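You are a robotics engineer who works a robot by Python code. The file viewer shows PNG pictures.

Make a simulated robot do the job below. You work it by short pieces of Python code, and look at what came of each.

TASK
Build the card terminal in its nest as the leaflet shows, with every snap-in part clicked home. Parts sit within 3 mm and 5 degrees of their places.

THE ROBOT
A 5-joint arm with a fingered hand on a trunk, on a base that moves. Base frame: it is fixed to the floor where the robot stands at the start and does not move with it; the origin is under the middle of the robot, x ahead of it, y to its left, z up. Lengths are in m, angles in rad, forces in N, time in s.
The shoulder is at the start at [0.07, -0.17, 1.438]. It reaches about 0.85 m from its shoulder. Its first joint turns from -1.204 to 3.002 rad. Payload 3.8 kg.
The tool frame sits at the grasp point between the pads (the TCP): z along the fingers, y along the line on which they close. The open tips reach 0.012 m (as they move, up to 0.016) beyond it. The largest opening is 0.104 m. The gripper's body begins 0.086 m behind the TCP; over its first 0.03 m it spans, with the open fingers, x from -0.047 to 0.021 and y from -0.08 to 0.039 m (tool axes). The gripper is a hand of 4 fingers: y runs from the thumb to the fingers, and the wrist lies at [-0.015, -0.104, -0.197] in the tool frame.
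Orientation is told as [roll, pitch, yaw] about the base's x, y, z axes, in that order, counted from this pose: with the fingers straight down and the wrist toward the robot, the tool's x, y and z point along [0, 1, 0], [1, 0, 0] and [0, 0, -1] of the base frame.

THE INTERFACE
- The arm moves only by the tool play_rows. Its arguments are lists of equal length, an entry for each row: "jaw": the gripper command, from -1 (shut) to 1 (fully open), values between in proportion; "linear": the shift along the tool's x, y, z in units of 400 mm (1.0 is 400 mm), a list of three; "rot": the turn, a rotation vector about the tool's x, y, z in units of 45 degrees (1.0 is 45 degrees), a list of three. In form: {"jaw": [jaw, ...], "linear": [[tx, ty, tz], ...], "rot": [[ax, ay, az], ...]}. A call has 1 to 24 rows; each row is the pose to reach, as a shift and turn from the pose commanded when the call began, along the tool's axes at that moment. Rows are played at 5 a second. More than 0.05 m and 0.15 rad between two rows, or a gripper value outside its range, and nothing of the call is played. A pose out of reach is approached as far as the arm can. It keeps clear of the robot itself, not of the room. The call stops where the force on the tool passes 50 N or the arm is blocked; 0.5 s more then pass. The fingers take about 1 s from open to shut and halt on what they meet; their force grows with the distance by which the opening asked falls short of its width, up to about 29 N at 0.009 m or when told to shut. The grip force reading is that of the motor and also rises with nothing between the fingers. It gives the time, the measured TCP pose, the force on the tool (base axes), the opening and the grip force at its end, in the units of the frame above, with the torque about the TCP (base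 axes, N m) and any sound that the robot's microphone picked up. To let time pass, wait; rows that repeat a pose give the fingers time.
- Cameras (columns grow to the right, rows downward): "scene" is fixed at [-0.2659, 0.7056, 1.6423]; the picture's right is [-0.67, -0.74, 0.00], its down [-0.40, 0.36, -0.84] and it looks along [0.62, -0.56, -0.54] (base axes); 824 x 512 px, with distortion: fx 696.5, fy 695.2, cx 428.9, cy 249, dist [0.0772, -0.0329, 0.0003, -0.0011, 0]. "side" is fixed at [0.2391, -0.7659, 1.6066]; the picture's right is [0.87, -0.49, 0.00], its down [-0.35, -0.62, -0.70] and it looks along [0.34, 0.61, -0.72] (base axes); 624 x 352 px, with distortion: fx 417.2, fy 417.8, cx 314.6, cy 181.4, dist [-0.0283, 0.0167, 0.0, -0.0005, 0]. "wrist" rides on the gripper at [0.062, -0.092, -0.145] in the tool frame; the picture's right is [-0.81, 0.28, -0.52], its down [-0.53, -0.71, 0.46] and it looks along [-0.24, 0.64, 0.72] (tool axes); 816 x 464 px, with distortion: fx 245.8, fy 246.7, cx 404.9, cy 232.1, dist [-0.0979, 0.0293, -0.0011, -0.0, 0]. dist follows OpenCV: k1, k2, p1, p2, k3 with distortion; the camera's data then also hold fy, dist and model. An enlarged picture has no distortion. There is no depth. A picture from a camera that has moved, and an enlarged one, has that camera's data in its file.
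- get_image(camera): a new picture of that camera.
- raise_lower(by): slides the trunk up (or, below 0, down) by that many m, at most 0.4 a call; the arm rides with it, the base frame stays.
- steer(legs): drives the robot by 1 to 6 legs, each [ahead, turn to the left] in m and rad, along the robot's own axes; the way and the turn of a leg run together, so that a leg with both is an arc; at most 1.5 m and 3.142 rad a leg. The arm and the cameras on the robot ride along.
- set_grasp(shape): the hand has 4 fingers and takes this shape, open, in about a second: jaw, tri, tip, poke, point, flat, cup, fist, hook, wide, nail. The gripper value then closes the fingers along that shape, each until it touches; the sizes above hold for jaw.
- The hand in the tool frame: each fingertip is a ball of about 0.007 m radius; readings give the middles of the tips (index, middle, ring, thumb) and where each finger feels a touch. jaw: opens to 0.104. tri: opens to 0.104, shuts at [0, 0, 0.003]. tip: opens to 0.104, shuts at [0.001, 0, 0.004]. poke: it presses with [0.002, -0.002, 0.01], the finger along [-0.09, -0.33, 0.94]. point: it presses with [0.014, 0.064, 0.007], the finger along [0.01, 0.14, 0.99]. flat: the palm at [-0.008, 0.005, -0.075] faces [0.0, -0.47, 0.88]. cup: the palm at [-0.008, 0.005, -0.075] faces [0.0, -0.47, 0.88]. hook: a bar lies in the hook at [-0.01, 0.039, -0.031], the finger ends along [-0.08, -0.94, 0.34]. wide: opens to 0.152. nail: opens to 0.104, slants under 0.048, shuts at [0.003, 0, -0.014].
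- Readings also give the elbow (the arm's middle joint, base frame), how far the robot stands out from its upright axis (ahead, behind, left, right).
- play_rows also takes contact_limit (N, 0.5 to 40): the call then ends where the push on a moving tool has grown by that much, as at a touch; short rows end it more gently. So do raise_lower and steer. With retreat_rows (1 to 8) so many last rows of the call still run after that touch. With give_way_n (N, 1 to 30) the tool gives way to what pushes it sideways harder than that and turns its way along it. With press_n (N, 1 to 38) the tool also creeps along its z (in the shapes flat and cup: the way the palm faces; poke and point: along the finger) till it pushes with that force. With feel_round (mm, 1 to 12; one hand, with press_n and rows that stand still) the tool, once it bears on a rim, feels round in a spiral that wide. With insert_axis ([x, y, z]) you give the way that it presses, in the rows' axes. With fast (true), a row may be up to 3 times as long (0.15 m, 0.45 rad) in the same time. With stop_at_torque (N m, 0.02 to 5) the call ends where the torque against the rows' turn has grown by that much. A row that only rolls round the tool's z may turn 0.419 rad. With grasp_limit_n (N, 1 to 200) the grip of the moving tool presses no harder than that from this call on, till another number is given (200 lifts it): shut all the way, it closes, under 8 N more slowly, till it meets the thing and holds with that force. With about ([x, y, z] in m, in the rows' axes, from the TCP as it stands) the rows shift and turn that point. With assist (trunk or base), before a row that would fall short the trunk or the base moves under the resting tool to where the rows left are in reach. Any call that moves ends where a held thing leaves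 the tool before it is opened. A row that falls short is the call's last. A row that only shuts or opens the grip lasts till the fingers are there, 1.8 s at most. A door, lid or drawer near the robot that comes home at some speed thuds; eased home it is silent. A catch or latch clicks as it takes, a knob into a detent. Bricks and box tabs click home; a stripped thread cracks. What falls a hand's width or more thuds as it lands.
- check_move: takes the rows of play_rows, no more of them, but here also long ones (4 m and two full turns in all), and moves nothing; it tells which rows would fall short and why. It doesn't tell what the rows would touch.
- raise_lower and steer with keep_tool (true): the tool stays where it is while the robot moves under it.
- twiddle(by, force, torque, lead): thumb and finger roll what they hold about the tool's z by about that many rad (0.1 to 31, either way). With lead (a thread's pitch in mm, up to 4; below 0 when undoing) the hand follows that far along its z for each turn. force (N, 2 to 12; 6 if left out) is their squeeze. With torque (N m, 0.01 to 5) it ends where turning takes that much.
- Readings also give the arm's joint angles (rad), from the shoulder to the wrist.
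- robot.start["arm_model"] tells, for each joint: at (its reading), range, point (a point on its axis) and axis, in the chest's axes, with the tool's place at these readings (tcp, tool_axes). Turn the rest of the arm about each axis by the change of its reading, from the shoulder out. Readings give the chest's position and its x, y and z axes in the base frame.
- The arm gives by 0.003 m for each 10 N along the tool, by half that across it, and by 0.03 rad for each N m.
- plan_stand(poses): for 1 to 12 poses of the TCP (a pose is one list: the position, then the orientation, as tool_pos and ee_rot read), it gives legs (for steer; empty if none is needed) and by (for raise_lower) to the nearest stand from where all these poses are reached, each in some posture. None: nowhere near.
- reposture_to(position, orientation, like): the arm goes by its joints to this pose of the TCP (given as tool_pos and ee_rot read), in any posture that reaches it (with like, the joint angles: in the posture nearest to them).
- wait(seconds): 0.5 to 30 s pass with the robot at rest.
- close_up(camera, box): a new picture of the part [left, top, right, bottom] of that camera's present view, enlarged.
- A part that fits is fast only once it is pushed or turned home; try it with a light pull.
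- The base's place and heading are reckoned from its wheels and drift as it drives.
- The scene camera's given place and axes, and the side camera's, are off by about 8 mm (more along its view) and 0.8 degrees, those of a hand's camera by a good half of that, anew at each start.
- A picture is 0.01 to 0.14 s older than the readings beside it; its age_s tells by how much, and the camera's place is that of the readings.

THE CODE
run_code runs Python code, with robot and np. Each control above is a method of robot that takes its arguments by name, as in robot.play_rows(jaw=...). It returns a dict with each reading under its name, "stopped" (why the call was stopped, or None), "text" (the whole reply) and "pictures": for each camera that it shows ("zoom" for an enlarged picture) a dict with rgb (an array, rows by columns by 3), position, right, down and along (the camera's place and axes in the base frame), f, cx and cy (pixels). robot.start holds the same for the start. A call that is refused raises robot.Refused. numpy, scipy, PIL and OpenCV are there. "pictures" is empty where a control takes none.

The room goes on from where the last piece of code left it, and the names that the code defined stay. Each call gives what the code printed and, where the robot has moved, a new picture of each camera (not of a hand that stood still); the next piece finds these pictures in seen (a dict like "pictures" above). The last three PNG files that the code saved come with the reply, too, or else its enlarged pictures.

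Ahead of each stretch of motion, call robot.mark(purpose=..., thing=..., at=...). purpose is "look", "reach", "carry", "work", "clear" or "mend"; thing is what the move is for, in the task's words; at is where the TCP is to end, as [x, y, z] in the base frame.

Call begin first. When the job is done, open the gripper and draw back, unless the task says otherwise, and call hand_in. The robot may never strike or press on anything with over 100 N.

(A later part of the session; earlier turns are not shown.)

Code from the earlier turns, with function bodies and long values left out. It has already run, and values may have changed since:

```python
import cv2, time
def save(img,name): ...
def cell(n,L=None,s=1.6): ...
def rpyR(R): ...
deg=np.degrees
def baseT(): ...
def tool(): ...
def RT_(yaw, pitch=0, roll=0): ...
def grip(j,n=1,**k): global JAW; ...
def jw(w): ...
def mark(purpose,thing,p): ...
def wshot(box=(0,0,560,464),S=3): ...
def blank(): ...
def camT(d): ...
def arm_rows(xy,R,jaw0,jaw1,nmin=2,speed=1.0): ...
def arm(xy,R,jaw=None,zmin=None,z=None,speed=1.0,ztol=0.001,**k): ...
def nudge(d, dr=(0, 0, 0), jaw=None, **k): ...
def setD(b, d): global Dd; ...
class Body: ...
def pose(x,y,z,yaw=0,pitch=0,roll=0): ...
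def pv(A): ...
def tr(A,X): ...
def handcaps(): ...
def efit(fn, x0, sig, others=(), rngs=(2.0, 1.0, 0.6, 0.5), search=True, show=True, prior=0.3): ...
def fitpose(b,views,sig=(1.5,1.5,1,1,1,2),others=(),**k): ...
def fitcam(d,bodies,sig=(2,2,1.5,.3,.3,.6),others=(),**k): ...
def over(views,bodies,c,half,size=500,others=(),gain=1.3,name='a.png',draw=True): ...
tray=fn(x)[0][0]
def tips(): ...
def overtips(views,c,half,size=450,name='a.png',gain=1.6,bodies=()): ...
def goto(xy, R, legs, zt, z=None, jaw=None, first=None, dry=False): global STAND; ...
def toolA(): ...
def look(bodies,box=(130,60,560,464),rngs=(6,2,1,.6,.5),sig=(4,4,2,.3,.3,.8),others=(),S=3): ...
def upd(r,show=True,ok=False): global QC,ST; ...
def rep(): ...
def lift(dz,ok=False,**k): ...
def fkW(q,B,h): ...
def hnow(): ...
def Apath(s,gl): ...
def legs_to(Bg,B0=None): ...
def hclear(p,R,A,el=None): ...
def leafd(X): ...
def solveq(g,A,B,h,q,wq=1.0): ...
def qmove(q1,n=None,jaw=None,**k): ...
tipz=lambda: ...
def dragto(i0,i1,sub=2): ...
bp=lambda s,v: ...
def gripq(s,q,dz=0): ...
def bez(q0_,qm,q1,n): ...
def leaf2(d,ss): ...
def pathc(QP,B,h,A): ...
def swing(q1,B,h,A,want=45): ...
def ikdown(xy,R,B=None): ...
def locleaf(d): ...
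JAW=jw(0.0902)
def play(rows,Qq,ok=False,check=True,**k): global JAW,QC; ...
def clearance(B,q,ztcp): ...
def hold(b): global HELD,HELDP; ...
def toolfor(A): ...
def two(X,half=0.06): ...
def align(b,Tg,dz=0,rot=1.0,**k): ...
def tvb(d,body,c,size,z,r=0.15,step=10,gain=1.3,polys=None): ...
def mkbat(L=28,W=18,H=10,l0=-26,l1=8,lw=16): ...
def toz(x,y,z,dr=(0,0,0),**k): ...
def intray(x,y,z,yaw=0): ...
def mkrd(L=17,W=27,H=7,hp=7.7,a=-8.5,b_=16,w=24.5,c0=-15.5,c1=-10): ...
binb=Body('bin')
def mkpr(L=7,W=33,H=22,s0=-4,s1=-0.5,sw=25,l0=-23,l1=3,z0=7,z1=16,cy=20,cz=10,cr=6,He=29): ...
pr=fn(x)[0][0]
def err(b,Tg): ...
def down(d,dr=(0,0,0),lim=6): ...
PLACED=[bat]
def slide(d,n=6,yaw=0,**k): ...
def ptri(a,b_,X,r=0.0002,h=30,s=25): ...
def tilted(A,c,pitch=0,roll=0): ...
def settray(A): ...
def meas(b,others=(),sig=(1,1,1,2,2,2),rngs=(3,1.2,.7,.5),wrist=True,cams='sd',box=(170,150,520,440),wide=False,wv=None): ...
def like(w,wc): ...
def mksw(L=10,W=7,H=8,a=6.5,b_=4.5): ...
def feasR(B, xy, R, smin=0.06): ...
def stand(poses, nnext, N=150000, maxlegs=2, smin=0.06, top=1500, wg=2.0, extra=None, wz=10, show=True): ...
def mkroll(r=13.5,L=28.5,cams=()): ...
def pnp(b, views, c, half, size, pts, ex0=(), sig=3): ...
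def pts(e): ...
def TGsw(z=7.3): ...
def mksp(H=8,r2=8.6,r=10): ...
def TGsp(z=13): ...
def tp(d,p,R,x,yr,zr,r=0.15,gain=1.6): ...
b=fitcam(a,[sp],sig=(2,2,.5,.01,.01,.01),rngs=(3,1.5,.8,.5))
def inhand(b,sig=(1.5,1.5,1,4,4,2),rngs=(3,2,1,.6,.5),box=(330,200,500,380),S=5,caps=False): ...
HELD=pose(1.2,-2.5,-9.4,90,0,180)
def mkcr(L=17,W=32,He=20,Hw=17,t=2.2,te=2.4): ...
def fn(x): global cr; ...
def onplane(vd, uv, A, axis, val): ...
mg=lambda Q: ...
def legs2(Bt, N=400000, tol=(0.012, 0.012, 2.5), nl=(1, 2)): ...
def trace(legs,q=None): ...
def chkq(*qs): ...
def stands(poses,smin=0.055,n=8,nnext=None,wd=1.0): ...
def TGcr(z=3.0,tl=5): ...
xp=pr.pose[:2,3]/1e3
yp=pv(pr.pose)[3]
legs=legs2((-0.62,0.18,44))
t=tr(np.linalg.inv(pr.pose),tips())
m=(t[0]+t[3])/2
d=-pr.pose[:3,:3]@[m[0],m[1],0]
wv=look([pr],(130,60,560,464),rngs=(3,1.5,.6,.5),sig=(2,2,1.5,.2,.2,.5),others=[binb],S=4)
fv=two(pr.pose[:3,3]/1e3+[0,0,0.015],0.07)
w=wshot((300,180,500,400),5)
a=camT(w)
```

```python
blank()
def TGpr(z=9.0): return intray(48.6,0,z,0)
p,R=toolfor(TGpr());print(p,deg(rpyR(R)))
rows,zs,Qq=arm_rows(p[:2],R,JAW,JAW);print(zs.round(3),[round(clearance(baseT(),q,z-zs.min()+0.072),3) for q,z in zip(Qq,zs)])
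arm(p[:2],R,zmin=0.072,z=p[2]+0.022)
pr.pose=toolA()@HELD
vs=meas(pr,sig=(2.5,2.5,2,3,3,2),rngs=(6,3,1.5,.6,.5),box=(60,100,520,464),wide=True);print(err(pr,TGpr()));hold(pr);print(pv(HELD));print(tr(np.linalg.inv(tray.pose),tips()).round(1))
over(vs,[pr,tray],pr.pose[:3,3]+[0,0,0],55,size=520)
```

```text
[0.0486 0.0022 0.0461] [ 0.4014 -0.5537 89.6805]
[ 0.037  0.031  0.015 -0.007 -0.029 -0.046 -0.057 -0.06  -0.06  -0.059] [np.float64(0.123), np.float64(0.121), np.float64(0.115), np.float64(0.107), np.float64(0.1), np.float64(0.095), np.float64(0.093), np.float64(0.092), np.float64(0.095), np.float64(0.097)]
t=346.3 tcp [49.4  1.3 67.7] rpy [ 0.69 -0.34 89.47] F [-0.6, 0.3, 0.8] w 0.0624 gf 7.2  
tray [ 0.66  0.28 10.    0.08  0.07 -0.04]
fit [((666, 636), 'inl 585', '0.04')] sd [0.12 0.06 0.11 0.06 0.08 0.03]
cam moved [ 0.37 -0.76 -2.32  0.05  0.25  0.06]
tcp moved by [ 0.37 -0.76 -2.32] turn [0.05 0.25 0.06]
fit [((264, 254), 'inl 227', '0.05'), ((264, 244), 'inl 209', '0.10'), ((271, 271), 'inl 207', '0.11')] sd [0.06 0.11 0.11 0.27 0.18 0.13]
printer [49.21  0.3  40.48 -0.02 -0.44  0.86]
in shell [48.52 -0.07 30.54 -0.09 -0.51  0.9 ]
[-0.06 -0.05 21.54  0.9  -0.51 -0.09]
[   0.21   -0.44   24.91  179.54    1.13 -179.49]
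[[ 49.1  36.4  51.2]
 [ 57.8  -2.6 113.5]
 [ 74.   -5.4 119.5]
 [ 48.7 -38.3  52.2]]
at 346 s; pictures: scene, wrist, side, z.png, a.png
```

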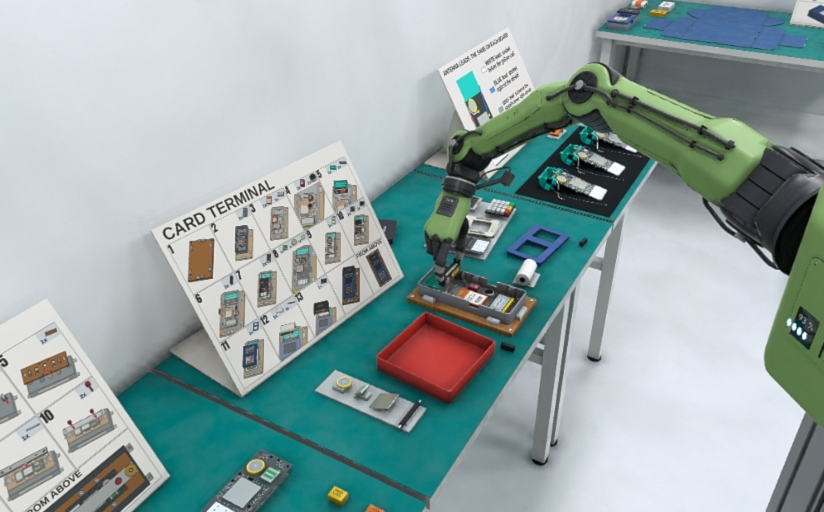

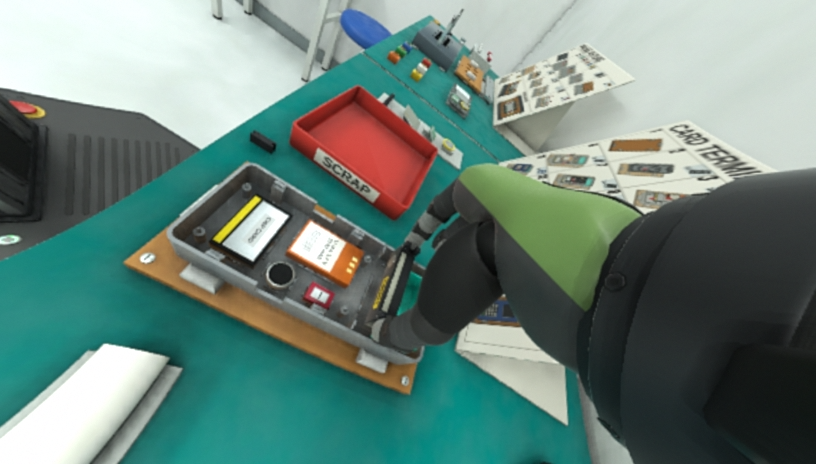

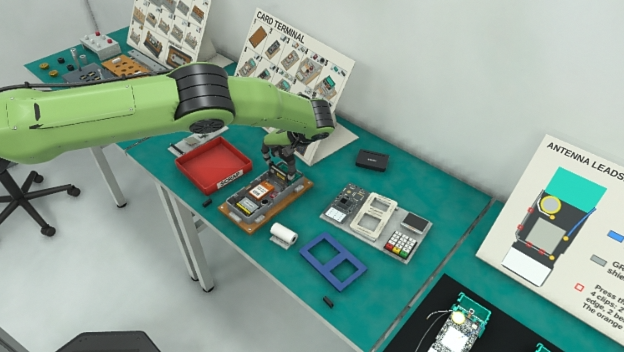

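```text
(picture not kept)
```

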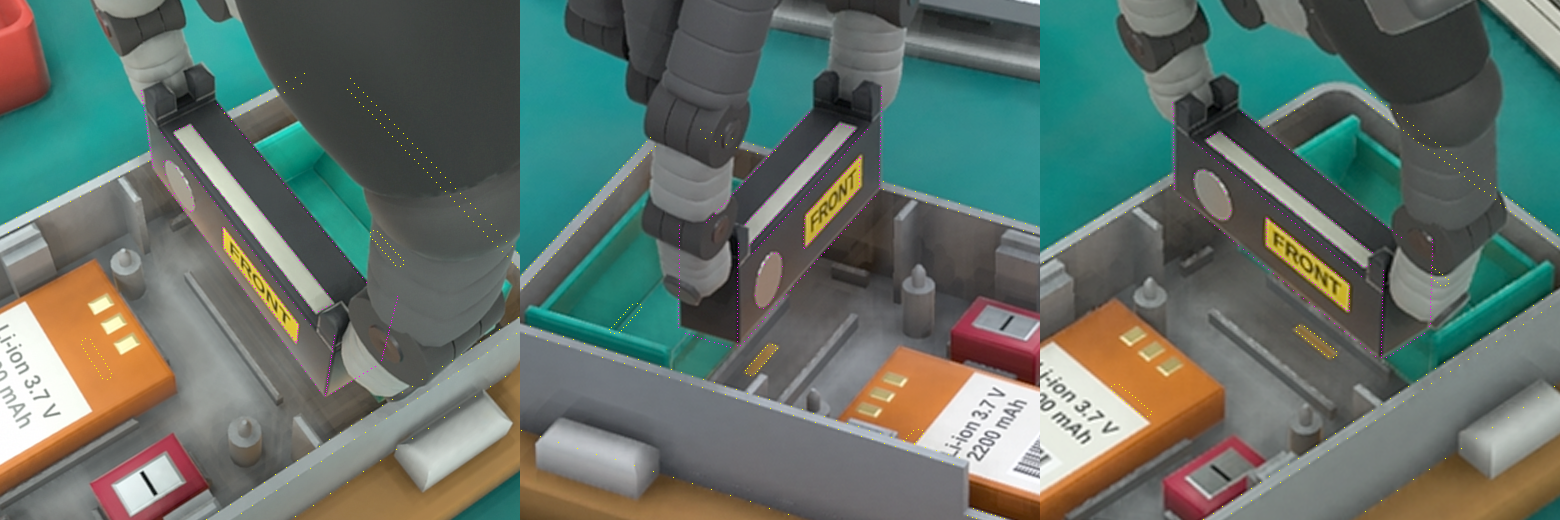

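```python
blank()
lift(-0.023,ok=True,contact_limit=2)
pr.pose=toolA()@HELD
vs=meas(pr,sig=(1.5,1.5,1.5,2,2,1),rngs=(4,2,1,.6,.5),box=(60,100,520,464));print(err(pr,TGpr()));hold(pr);print(pv(HELD));print(tr(np.linalg.inv(tray.pose),tips()).round(1))
over(vs,[pr,tray],pr.pose[:3,3]+[0,0,10],50,size=520)
```

```text
t=348.4 tcp [48.5 -0.  45.8] rpy [ 0.8  -0.57 89.64] F [0.8, -0.9, -0.8] w 0.063 gf 7.0 the force on the tool changed by as much as was asked; the commanded pose is now the measured one 
tray [ 0.64  0.4   9.99  0.12  0.07 -0.04]
fit [((605, 582), 'inl 526', '0.03')] sd [0.1  0.05 0.11 0.06 0.08 0.03]
cam moved [ 1.15  0.64  0.33  0.09  0.16 -0.01]
tcp moved by [1.15 0.64 0.33] turn [ 0.09  0.16 -0.01]
fit [((259, 246), 'inl 214', '0.07'), ((236, 235), 'inl 200', '0.12'), ((248, 244), 'inl 208', '0.11')] sd [0.07 0.11 0.11 0.31 0.2  0.14]
printer [48.54 -0.88 20.41 -0.8  -0.2   0.  ]
in shell [47.89 -1.39 10.47 -0.92 -0.27  0.05]
[-0.7  -1.39  1.47  0.04 -0.27 -0.92]
[   0.77   -1.74   25.7  -179.58    1.01  179.44]
[[ 49.1  36.3  32.1]
 [ 57.9  -2.9  94.2]
 [ 74.2  -5.7 100.2]
 [ 48.7 -38.4  32.8]]
at 348 s; pictures: scene, wrist, side, z.png, a.png
```

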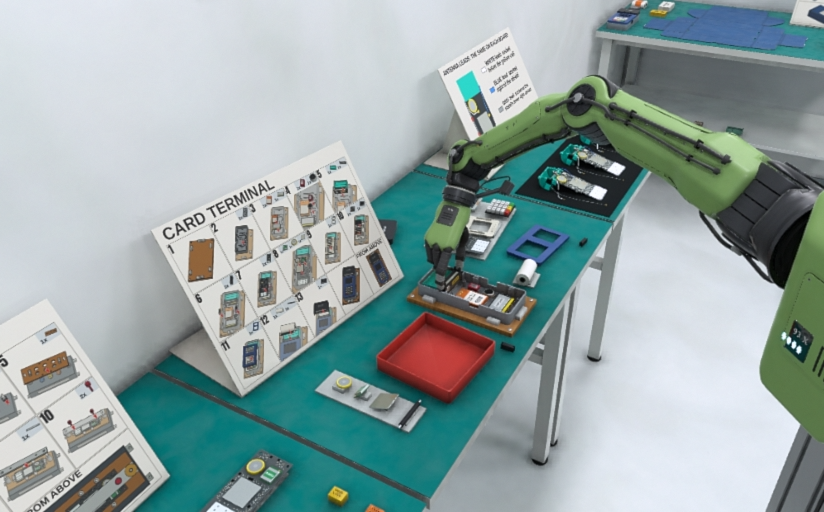

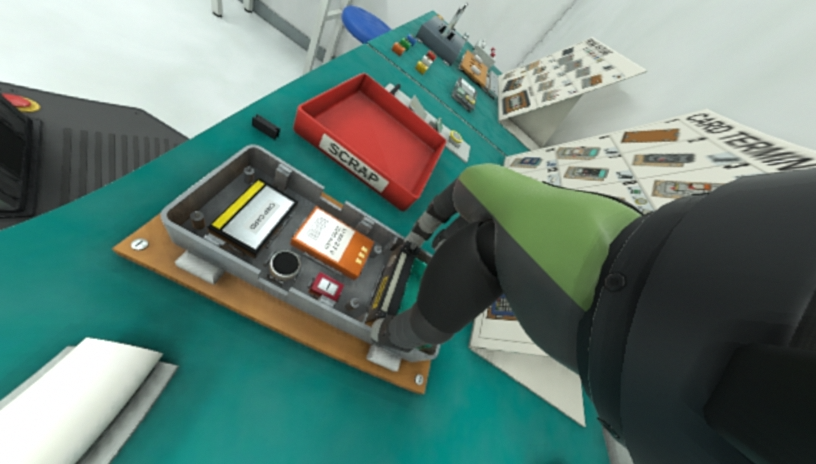

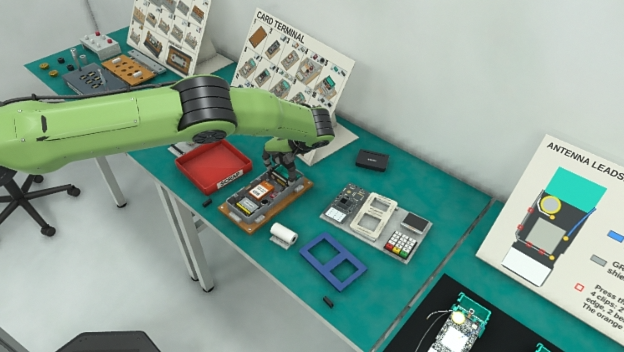

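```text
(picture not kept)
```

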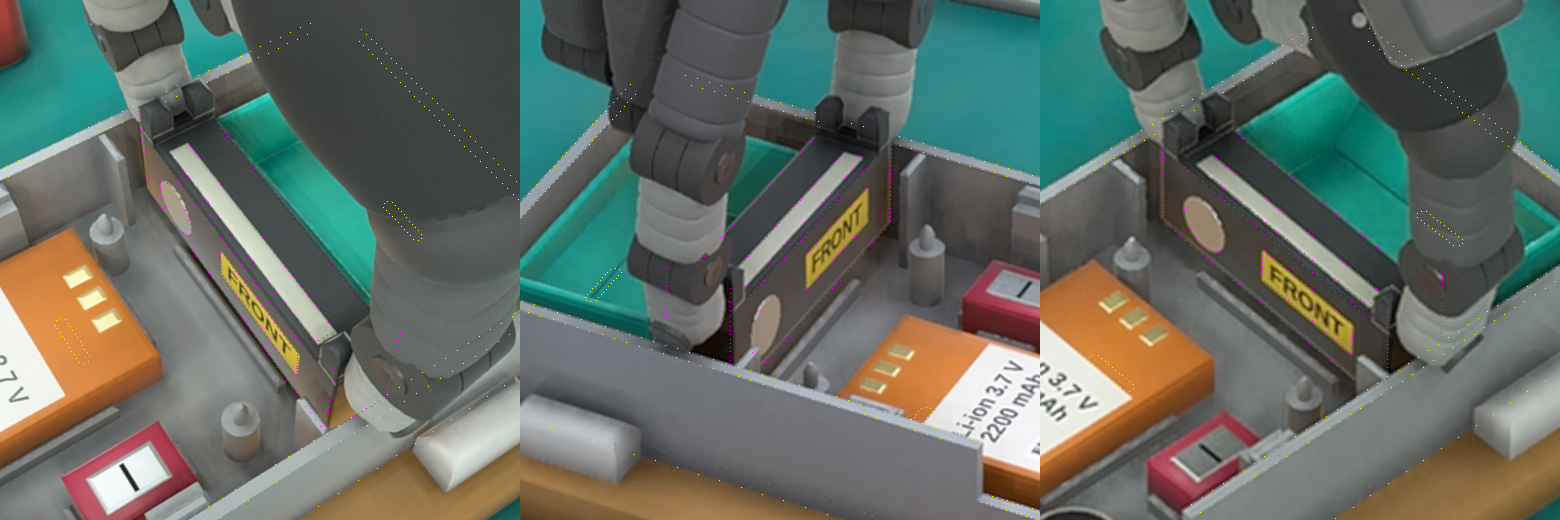

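```python
blank()
nudge([0.7,1.3,0.4],(0,0,0.7))
pr.pose=toolA()@HELD
vs=meas(pr,sig=(1.5,1.5,1.5,2,2,1),rngs=(3,1.5,1,.6,.5),box=(60,100,520,464));e=err(pr,TGpr());print(e);hold(pr)
over(vs,[pr,tray],pr.pose[:3,3]+[0,0,10],50,size=520)
```

```text
t=349.6 tcp [49.8  2.  46.6] rpy [ 0.52 -0.52 90.14] F [0.4, 0.7, 0.5] w 0.063 gf 6.8  
tray [ 0.6   0.45 10.    0.09  0.07 -0.03]
fit [((619, 588), 'inl 550', '0.03')] sd [0.1  0.05 0.11 0.05 0.08 0.03]
cam moved [-1.22 -1.4   0.44  0.06  0.17  0.08]
tcp moved by [-1.22 -1.4   0.44] turn [0.06 0.17 0.08]
fit [((277, 261), 'inl 232', '0.07'), ((249, 246), 'inl 224', '0.11'), ((268, 262), 'inl 218', '0.09')] sd [0.06 0.11 0.1  0.24 0.18 0.11]
printer [48.37  1.57 21.53  0.34 -0.32  0.87]
in shell [47.75  1.04 11.59  0.25 -0.39  0.9 ]
[-0.85  1.04  2.59  0.9  -0.38  0.26]
at 350 s; pictures: scene, wrist, side, z.png, a.png
```

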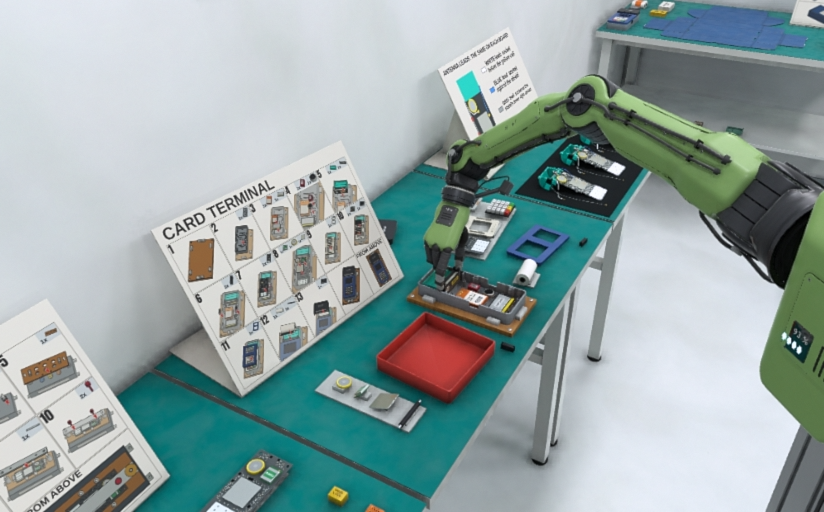

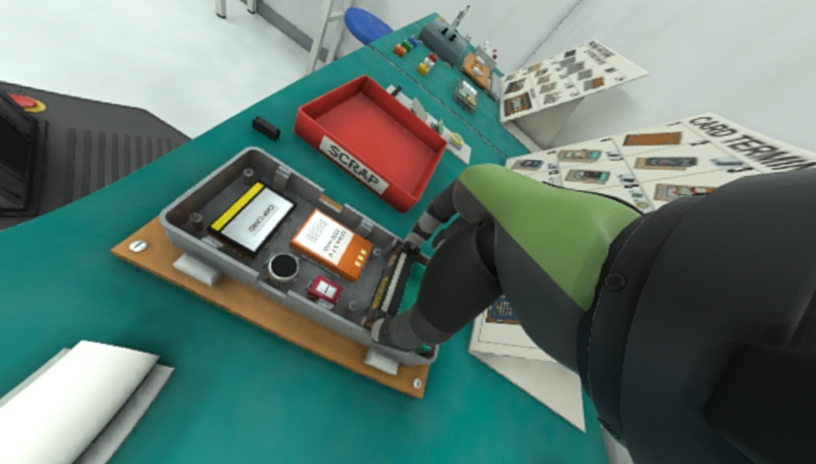

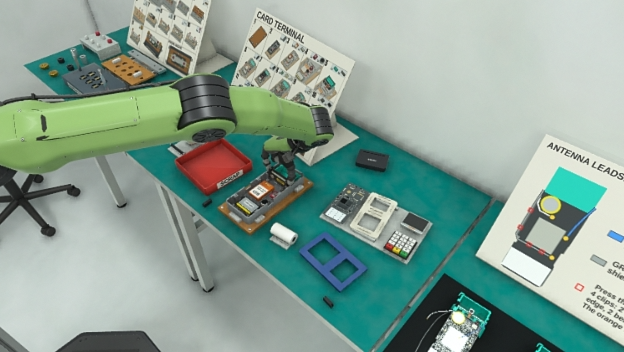

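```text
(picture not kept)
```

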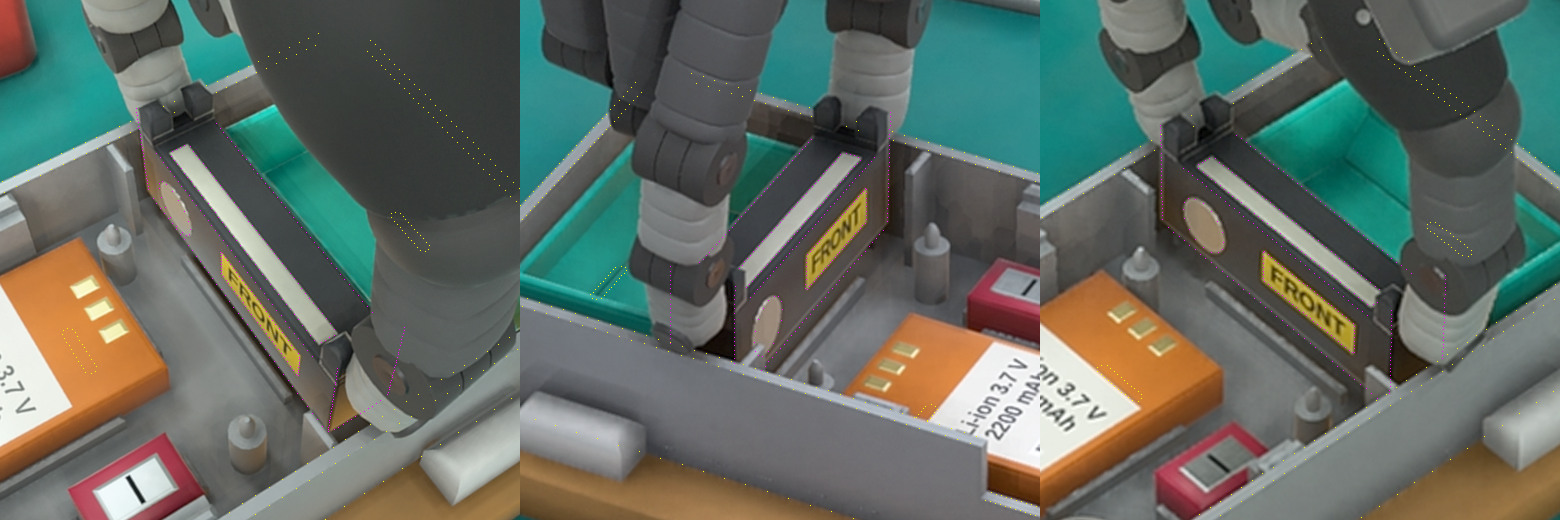

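```python
blank()
nudge([0.85,-0.9,-0.5])
pr.pose=toolA()@HELD
vs=meas(pr,sig=(1.5,1.5,1.5,2,2,1),rngs=(3,1.5,1,.6,.5),box=(60,100,520,464));e=err(pr,TGpr());print(e);hold(pr)
if np.abs(e[:2]).max()<0.85:
    mark('clear','printer',tool()[0]+[0,0,0.01])
    grip(jw(0.071),2);hold(None);pr.pose=TGpr(2.5)
    vs=meas(pr,sig=(1,1,1.5,3,3,1),rngs=(3,1.5,1,.6,.5),box=(60,100,520,464))
over(vs,[pr,tray],pr.pose[:3,3]+[0,0,14],50,size=520)
```

```text
t=351.1 tcp [50.3  0.1 46.4] rpy [ 0.8  -0.46 90.22] F [-0.5, -0.5, 0.7] w 0.0634 gf 6.7  
tray [ 0.67  0.47  9.99  0.07  0.06 -0.04]
fit [((606, 581), 'inl 543', '0.02')] sd [0.1  0.05 0.12 0.05 0.08 0.03]
cam moved [ 1.02  0.84 -0.71 -0.02  0.18 -0.04]
tcp moved by [ 1.02  0.84 -0.71] turn [-0.02  0.18 -0.04]
fit [((267, 257), 'inl 218', '0.07'), ((239, 238), 'inl 209', '0.13'), ((255, 249), 'inl 193', '0.14')] sd [0.07 0.11 0.11 0.3  0.19 0.14]
printer [49.73 -0.03 20.85  0.18 -0.43  0.22]
in shell [49.05 -0.57 10.92  0.1  -0.49  0.26]
[ 0.46 -0.57  1.92  0.27 -0.49  0.11]
t=352.1 tcp [51.4  1.1 45.5] rpy [ 0.8  -0.4  90.18] F [-0.8, 0.3, 0.0] w 0.0711 gf 0.0  {'mean force': [0.27, -0.01, 0.35]}
tray [ 0.66  0.45  9.99  0.06  0.07 -0.04]
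fit [((591, 571), 'inl 539', '0.02')] sd [0.1  0.05 0.12 0.06 0.08 0.03]
cam moved [-0.04  0.08  0.07 -0.04  0.17 -0.01]
tcp moved by [-0.04  0.08  0.07] turn [-0.04  0.17 -0.01]
fit [((275, 269), 'inl 231', '0.11'), ((236, 229), 'inl 173', '0.07'), ((260, 243), 'inl 174', '0.19')] sd [0.07 0.11 0.1  0.27 0.2  0.1 ]
printer [49.26  0.15 12.94 -0.56 -0.61 -0.5 ]
in shell [48.6  -0.36  3.   -0.63 -0.68 -0.46]
at 352 s; pictures: scene, wrist, side, z.png, a.png
```

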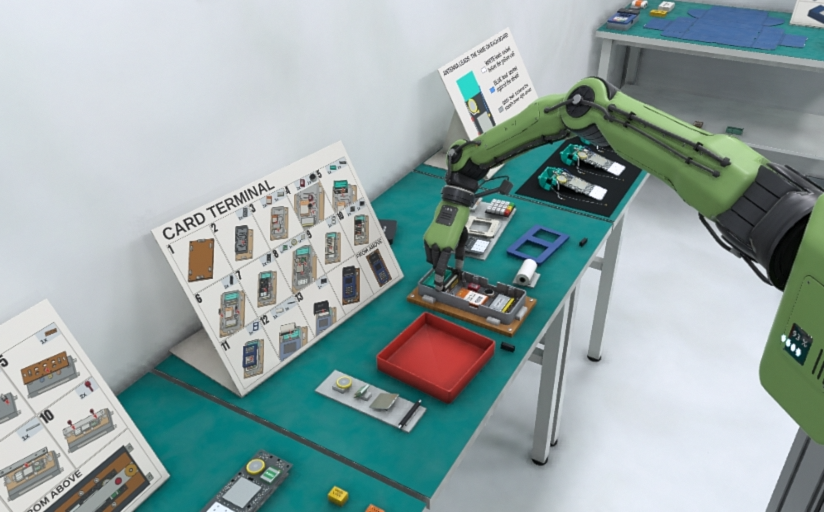

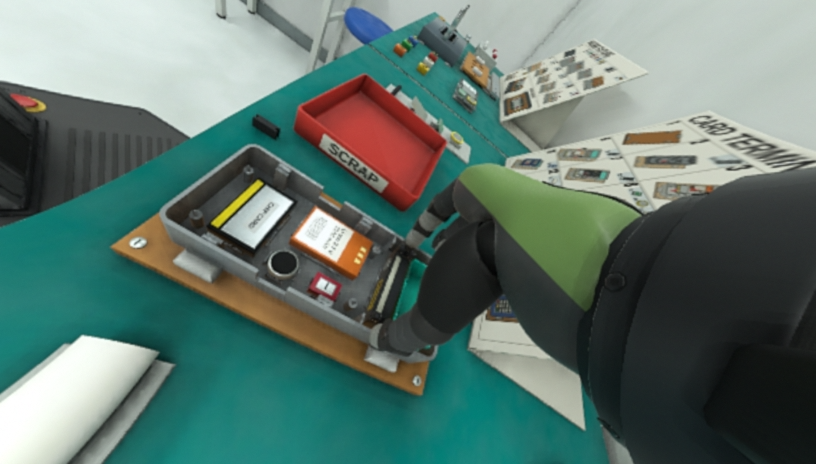

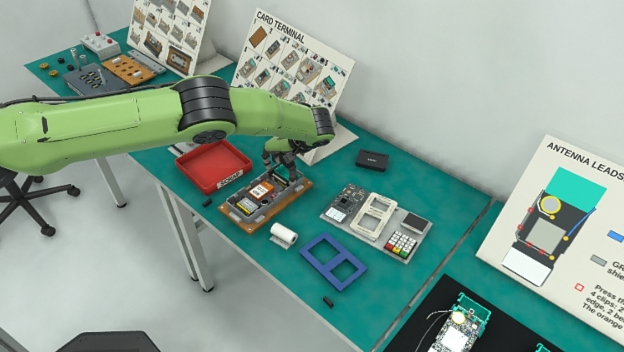

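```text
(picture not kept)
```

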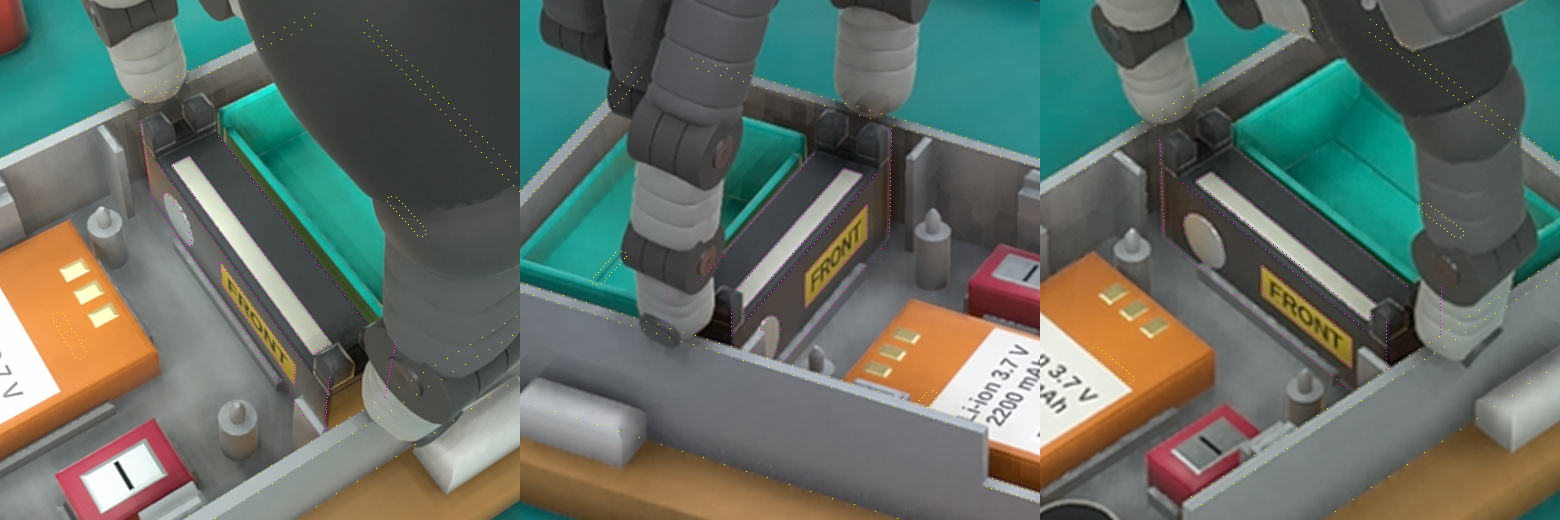

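```python
blank()
lift(0.010)
mark('work','printer',np.array([0.0492,0.001,0.044]))
grip(jw(0.003),1,grasp_limit_n=12)
print(tr(np.linalg.inv(tray.pose),tips()).round(1))
t=tr(np.linalg.inv(tray.pose),tips());m=(t[0]+t[3])/2
r=down([48.6-m[0] if abs(48.6-m[0])>1.5 else 0,0,-19],lim=8)
print(tr(np.linalg.inv(tray.pose),tips()).round(1))
vs=meas(pr,sig=(1,1,1,2,2,1),rngs=(2,1,.6,.5),box=(60,100,520,464))
over(vs,[pr,tray],pr.pose[:3,3]+[0,0,14],50,size=520)
```

```text
t=353.0 tcp [50.7  0.8 55.6] rpy [ 1.03 -0.52 90.29] F [0.1, 0.4, 0.0] w 0.0723 gf 0.1  
t=355.9 tcp [50.6  0.9 55.8] rpy [ 1.03 -0.52 90.29] F [0.4, -0.8, -0.2] w 0.0028 gf 0.0  {'mean force': [-0.09, -0.03, -0.08]}
[[ 48.5   8.8  42.3]
 [ 60.   -4.   92.9]
 [ 76.   -7.5 101.8]
 [ 50.4  -9.4  42.6]]
>> ['heard: snap']
t=357.7 tcp [52.3  1.3 44.2] rpy [ 1.03 -0.4  90.29] F [-0.3, -0.4, 2.5] w 0.0015 gf 0.0 the force on the tool changed by as much as was asked; the commanded pose is now the measured one {'heard': 'snap'}
[[50.2  9.2 30.7]
 [61.7 -3.5 81.3]
 [77.8 -7.  90.2]
 [50.1 -8.8 30.9]]
tray [ 0.66  0.47  9.99  0.07  0.07 -0.04]
fit [((646, 621), 'inl 587', '0.03')] sd [0.1  0.05 0.11 0.05 0.08 0.03]
cam moved [-0.17 -0.13  0.25  0.    0.13 -0.05]
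tcp moved by [-0.17 -0.13  0.25] turn [ 0.    0.13 -0.05]
fit [((209, 201), 'inl 187', '0.07'), ((190, 184), 'inl 165', '0.09'), ((205, 196), 'inl 143', '0.16')] sd [0.07 0.12 0.11 0.29 0.21 0.11]
printer [49.48  0.5  12.73 -0.6  -0.34 -0.8 ]
in shell [48.81 -0.04  2.8  -0.67 -0.41 -0.76]
at 358 s; pictures: scene, wrist, side, z.png, a.png
```

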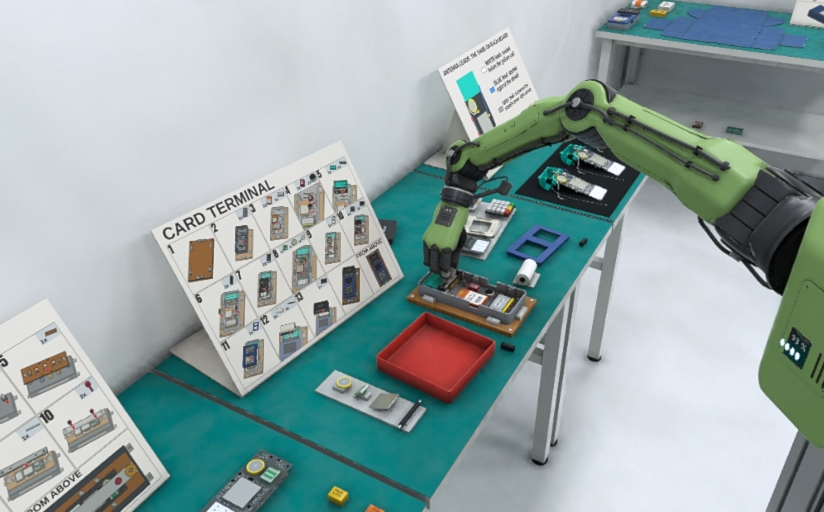

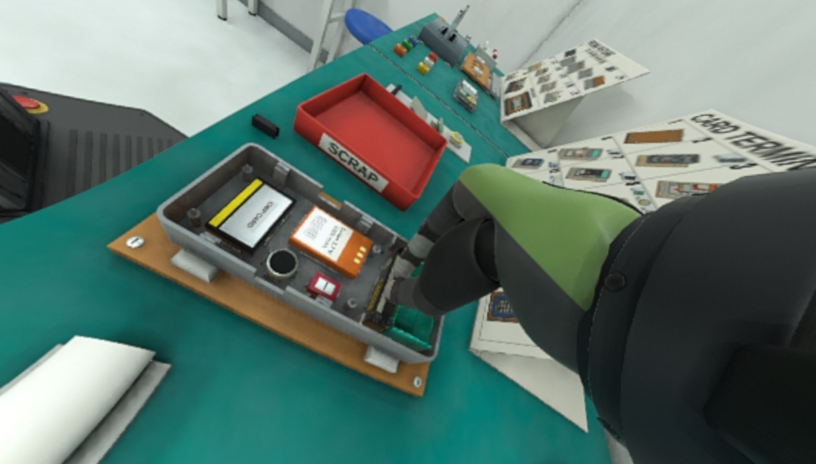

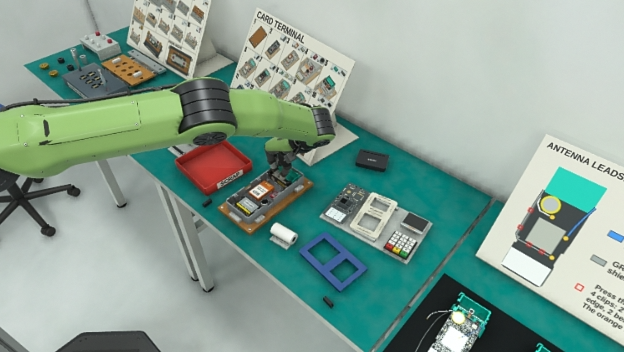

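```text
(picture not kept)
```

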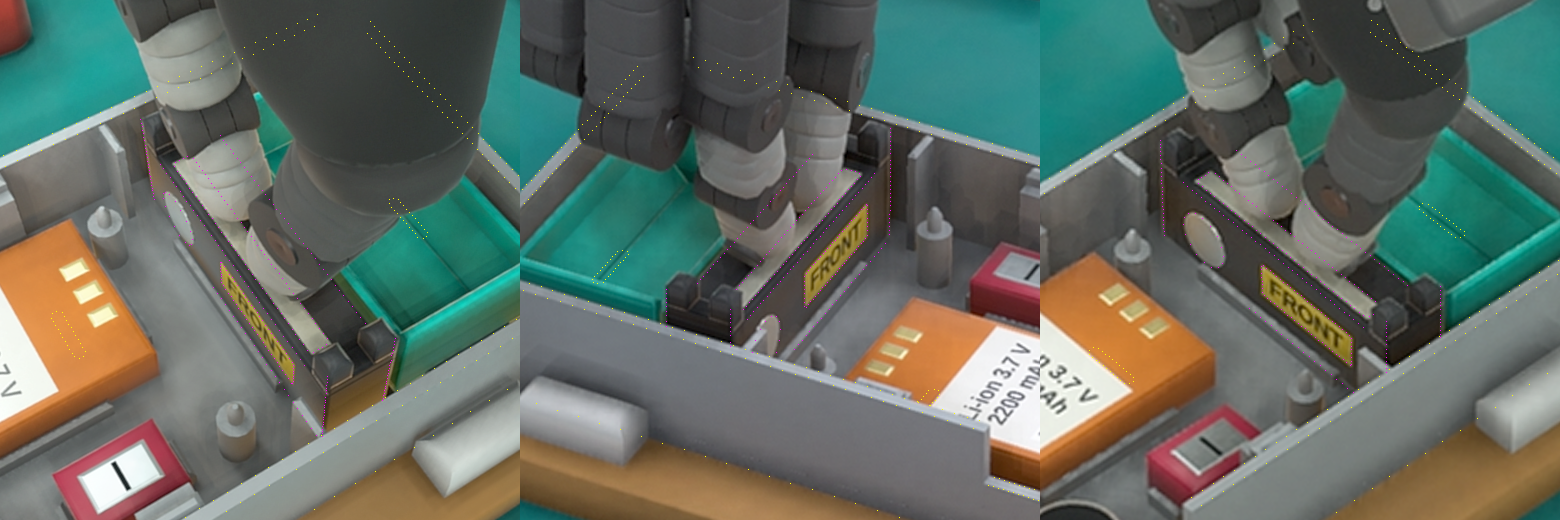

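```python
blank()
pr.pose=intray(48.6,0,2.8);PLACED.append(pr)
X1=np.array([-0.12,0.093,0.005]);X2=np.array([-0.12,-0.309,0.005])
VH1=two(X1,0.03)+[like(wshot((215,95,315,160),6),vs[0])];VH2=two(X2,0.03)
im=np.hstack([over(VH1,[],X1*1e3,20,size=400,gain=2.2,name=None)]);im2=over(VH2,[],X2*1e3,20,size=400,gain=2.2,name=None)
save(np.vstack([im,np.hstack([im2,np.zeros((400,400,3),np.uint8)])]),'a.png');save(cell(6),'b.png')
```

```text
at 358 s; pictures: z.png, a.png, b.png
```

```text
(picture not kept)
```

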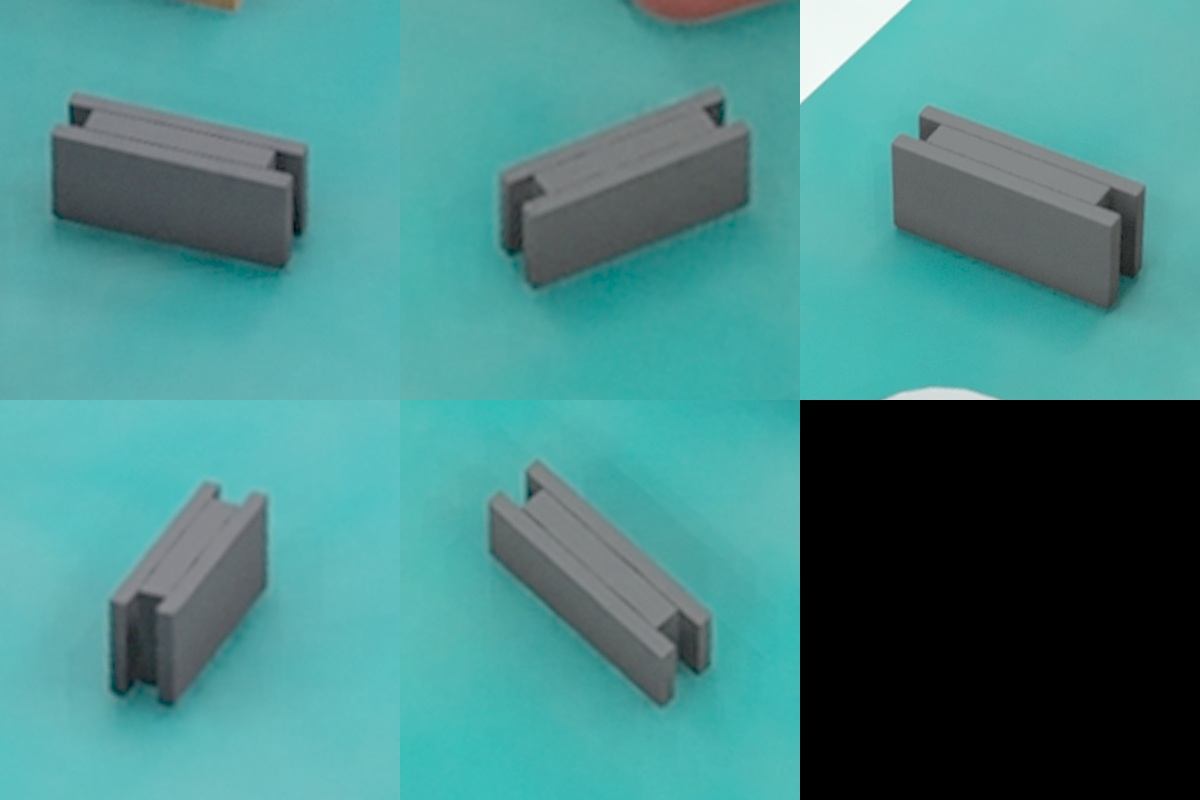

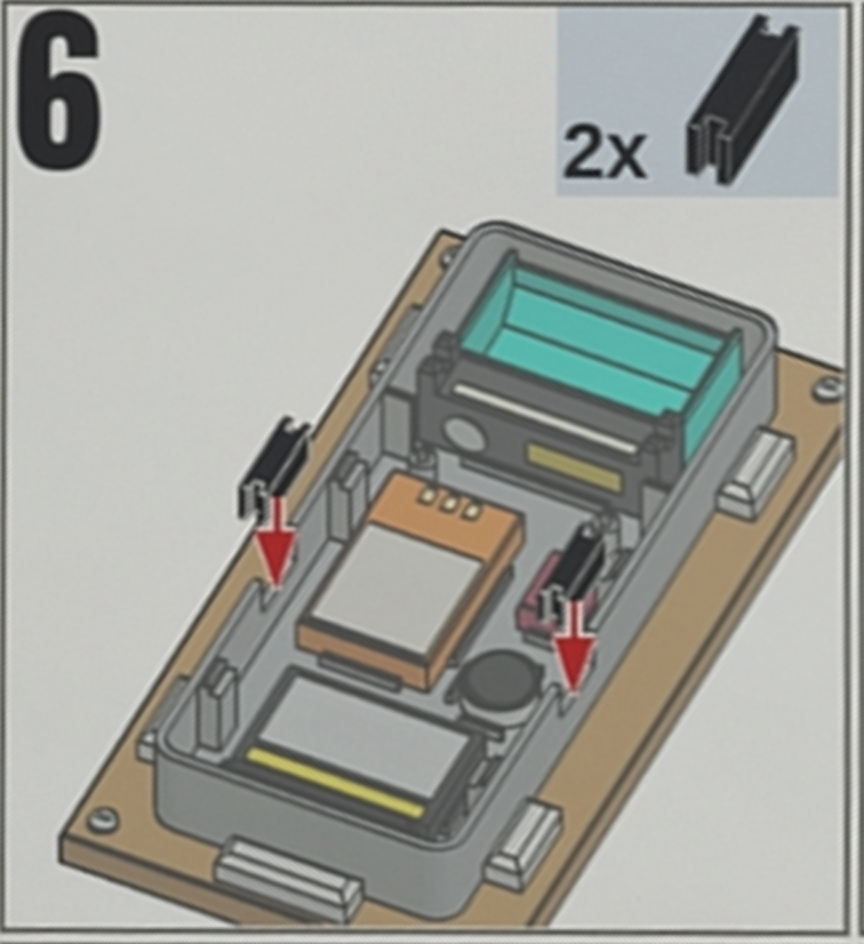

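```python
blank()
def mkH(L=12.5,W=3.5,H=11,g=1.8,c=9.6):
    b=Body('H')
    for s in(1,-1):
        y0,y1=sorted((s*g,s*W));b.rect(-L,L,y0,y1,H,0.2,'xX');b.seg((-L+.3,s*W,H),(L-.3,s*W,H));b.seg((-L+.3,s*W,0),(L-.3,s*W,0));b.occ(-L,L,y0,y1,0,H)
        for sx in(1,-1):
            b.seg((sx*L,s*W,.5),(sx*L,s*W,H-.5));b.seg((sx*L,s*g,.5),(sx*L,s*g,H-.5));b.seg((sx*c,s*g,H),(sx*(L-.2),s*g,H));b.seg((sx*L,y0+.1,0),(sx*L,y1-.1,0))
        b.seg((s*c,-g+.2,H),(s*c,g-.2,H))
    b.occ(-c,c,-g,g,0,H);return b
def bright(d,g=0.6):
    d=dict(d);d['_f']=cv2.GaussianBlur((400*(d['rgb']/255.)**g).astype(np.float32),(0,0),0.7);return d
def fn(x):
    global h1
    h1=mkH(*x[4:]);h1.pose=pose(x[0],x[1],x[2],x[3]);return [h1],VB
VB=[bright(d) for d in VH1]
x=efit(fn,[-120,93,0.3,-2,12.5,3.5,11,1.8,9.6],[1.5,1.5,.5,3,.5,.3,.7,.3,.5],rngs=(2.5,1.2,.7,.4,.35));print(x.round(2));XH=x
VB=[bright(d) for d in VH2];h2=mkH(*XH[4:]);h2.pose=pose(-120,-309,0.3,82);fitpose(h2,VB,sig=(2,2,.7,.1,.1,4),rngs=(4,2,1,.6,.4))
im=over(VH1,[h1],X1*1e3,17,size=450,gain=2.2,name=None);im2=over(VH2,[h2],X2*1e3,17,size=450,gain=2.2,name=None)
save(np.vstack([im,np.hstack([im2,np.zeros((450,450,3),np.uint8)])]),'a.png')
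def mknotch(s,x0=-35,x1=-15,yo=42,yi=39.4,H=25.9,zb=14):
    b=Body('notch')
    for y in(s*yo,s*yi):
        b.seg((x0-14,y,H),(x0-.3,y,H));b.seg((x1+.3,y,H),(x1+14,y,H));b.seg((x0+.3,y,zb),(x1-.3,y,zb))
        for x_ in(x0,x1): b.seg((x_,y,zb+.5),(x_,y,H-.5))
    for x_ in(x0,x1): b.seg((x_,s*(yi+.2),H),(x_,s*(yo-.2),H))
    b.occ(x0-20,x0,s*yo,s*yi,0,H);b.occ(x1,x1+20,s*yo,s*yi,0,H);b.occ(x0,x1,s*yo,s*yi,0,zb);b.pose=tray.pose.copy();return b
NT={}
for s in(1,-1):
    def fn(x):
        NT[s]=mknotch(s,*x);return [NT[s]],vs
    print(s,efit(fn,[-35,-15,42,39.4,25.9,14],[.4]*6,others=PLACED,rngs=(1,.6,.4,.35)).round(2))
over(vs,[NT[1]],tr(tray.pose,np.array([[-25,40.7,20]]))[0],20,size=450,name='b.png')
```

```text
fit [((103, 102), 'inl 91', '0.03'), ((104, 95), 'inl 46', '0.26'), ((103, 102), 'inl 102', '0.03')] sd [0.05 0.05 0.11 0.34 0.06 0.06 0.12 0.11 0.13]
[-117.47   92.08    0.53    1.49   12.36    3.54   11.      1.6     9.63]
fit [((102, 101), 'inl 97', '0.05'), ((106, 104), 'inl 100', '0.04')] sd [0.06 0.09 0.12 0.17 0.17 0.27]
H [-119.02 -308.16    0.55   82.13   -0.01   -0.03]
fit [((92, 86), 'inl 86', '0.02'), ((85, 85), 'inl 82', '0.03'), ((84, 83), 'inl 80', '0.03')] sd [0.11 0.08 0.06 0.06 0.06 0.07]
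1 [-35.04 -15.05  42.02  39.39  25.97  13.97]
fit [((89, 85), 'inl 83', '0.03'), ((85, 85), 'inl 85', '0.03'), ((84, 84), 'inl 79', '0.05')] sd [0.08 0.09 0.05 0.05 0.07 0.08]
-1 [-34.92 -14.98  41.99  39.43  25.98  13.97]
at 358 s; pictures: z.png, a.png, b.png
```

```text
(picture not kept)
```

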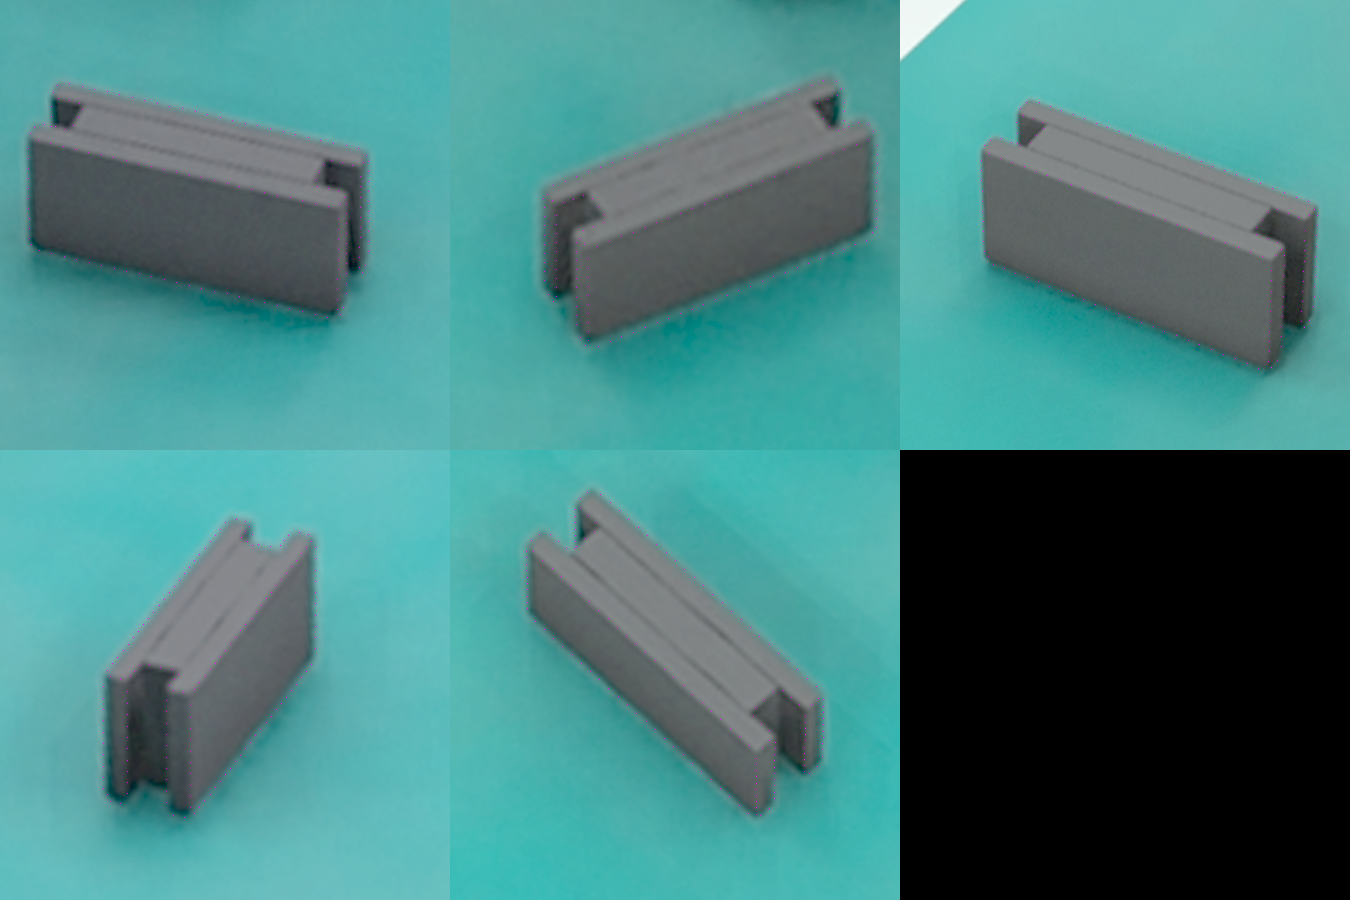

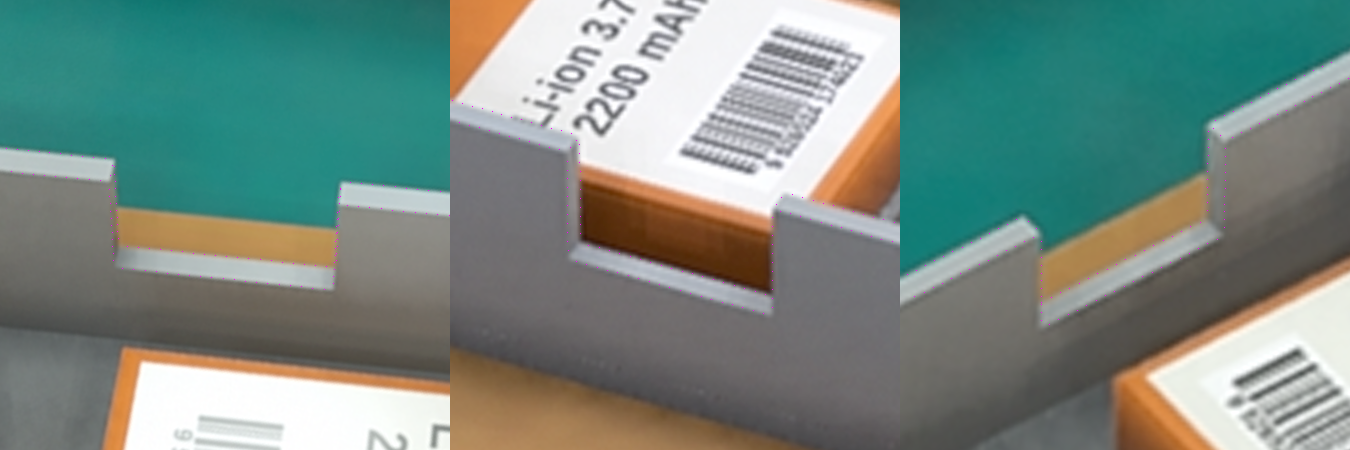

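```python
blank()
A=h1.pose.copy();h1=mkH(12.45,3.55,11,1.7,9.55);h1.pose=A;A=h2.pose.copy();h2=mkH(12.45,3.55,11,1.7,9.55);h2.pose=A
mark('reach','first black side piece',np.r_[h1.pose[:2,3]/1e3,0.012])
rows,zs,Qq=arm_rows(h1.pose[:2,3]/1e3+[0,0.0005],RT_(91.5),JAW,JAW);print(zs.round(3))
arm(h1.pose[:2,3]/1e3+[0,0.0005],RT_(91.5),jaw=jw(0.016),zmin=0.058,z=0.030)
fv=two(X1+[0,0,0.01],0.04);w=wshot((300,200,500,400),5);a=bright(camT(w));a['caps']=handcaps()
b=fitcam(a,[h1],sig=(2,2,1,.05,.05,.3),rngs=(4,2,.8,.5));setD(b,w)
t=tr(np.linalg.inv(h1.pose),tips());m=(t[0]+t[3])/2;print(t.round(1),m)
overtips([b]+fv,X1*1e3+[0,0,12],40,size=520,bodies=[h1])
```

```text
[ 0.044  0.032  0.005 -0.025 -0.05  -0.068 -0.079 -0.084 -0.086]
Traceback (most recent call last):
  File "code182", line 5, in <module>
    arm(h1.pose[:2,3]/1e3+[0,0.0005],RT_(91.5),jaw=jw(0.016),zmin=0.058,z=0.030)
    ~~~^^^^^^^^^^^^^^^^^^^^^^^^^^^^^^^^^^^^^^^^^^^^^^^^^^^^^^^^^^^^^^^^^^^^^^^^^
Stop: check: would fall short: row 7, 8 (row 7: the arm can't take that pose from this posture; short by 0.012 m and 0.0 rad; no clear posture reaches the last pose from here; with assist the robot looks for a pla
at 360 s; pictures: scene, wrist, side, z.png
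```

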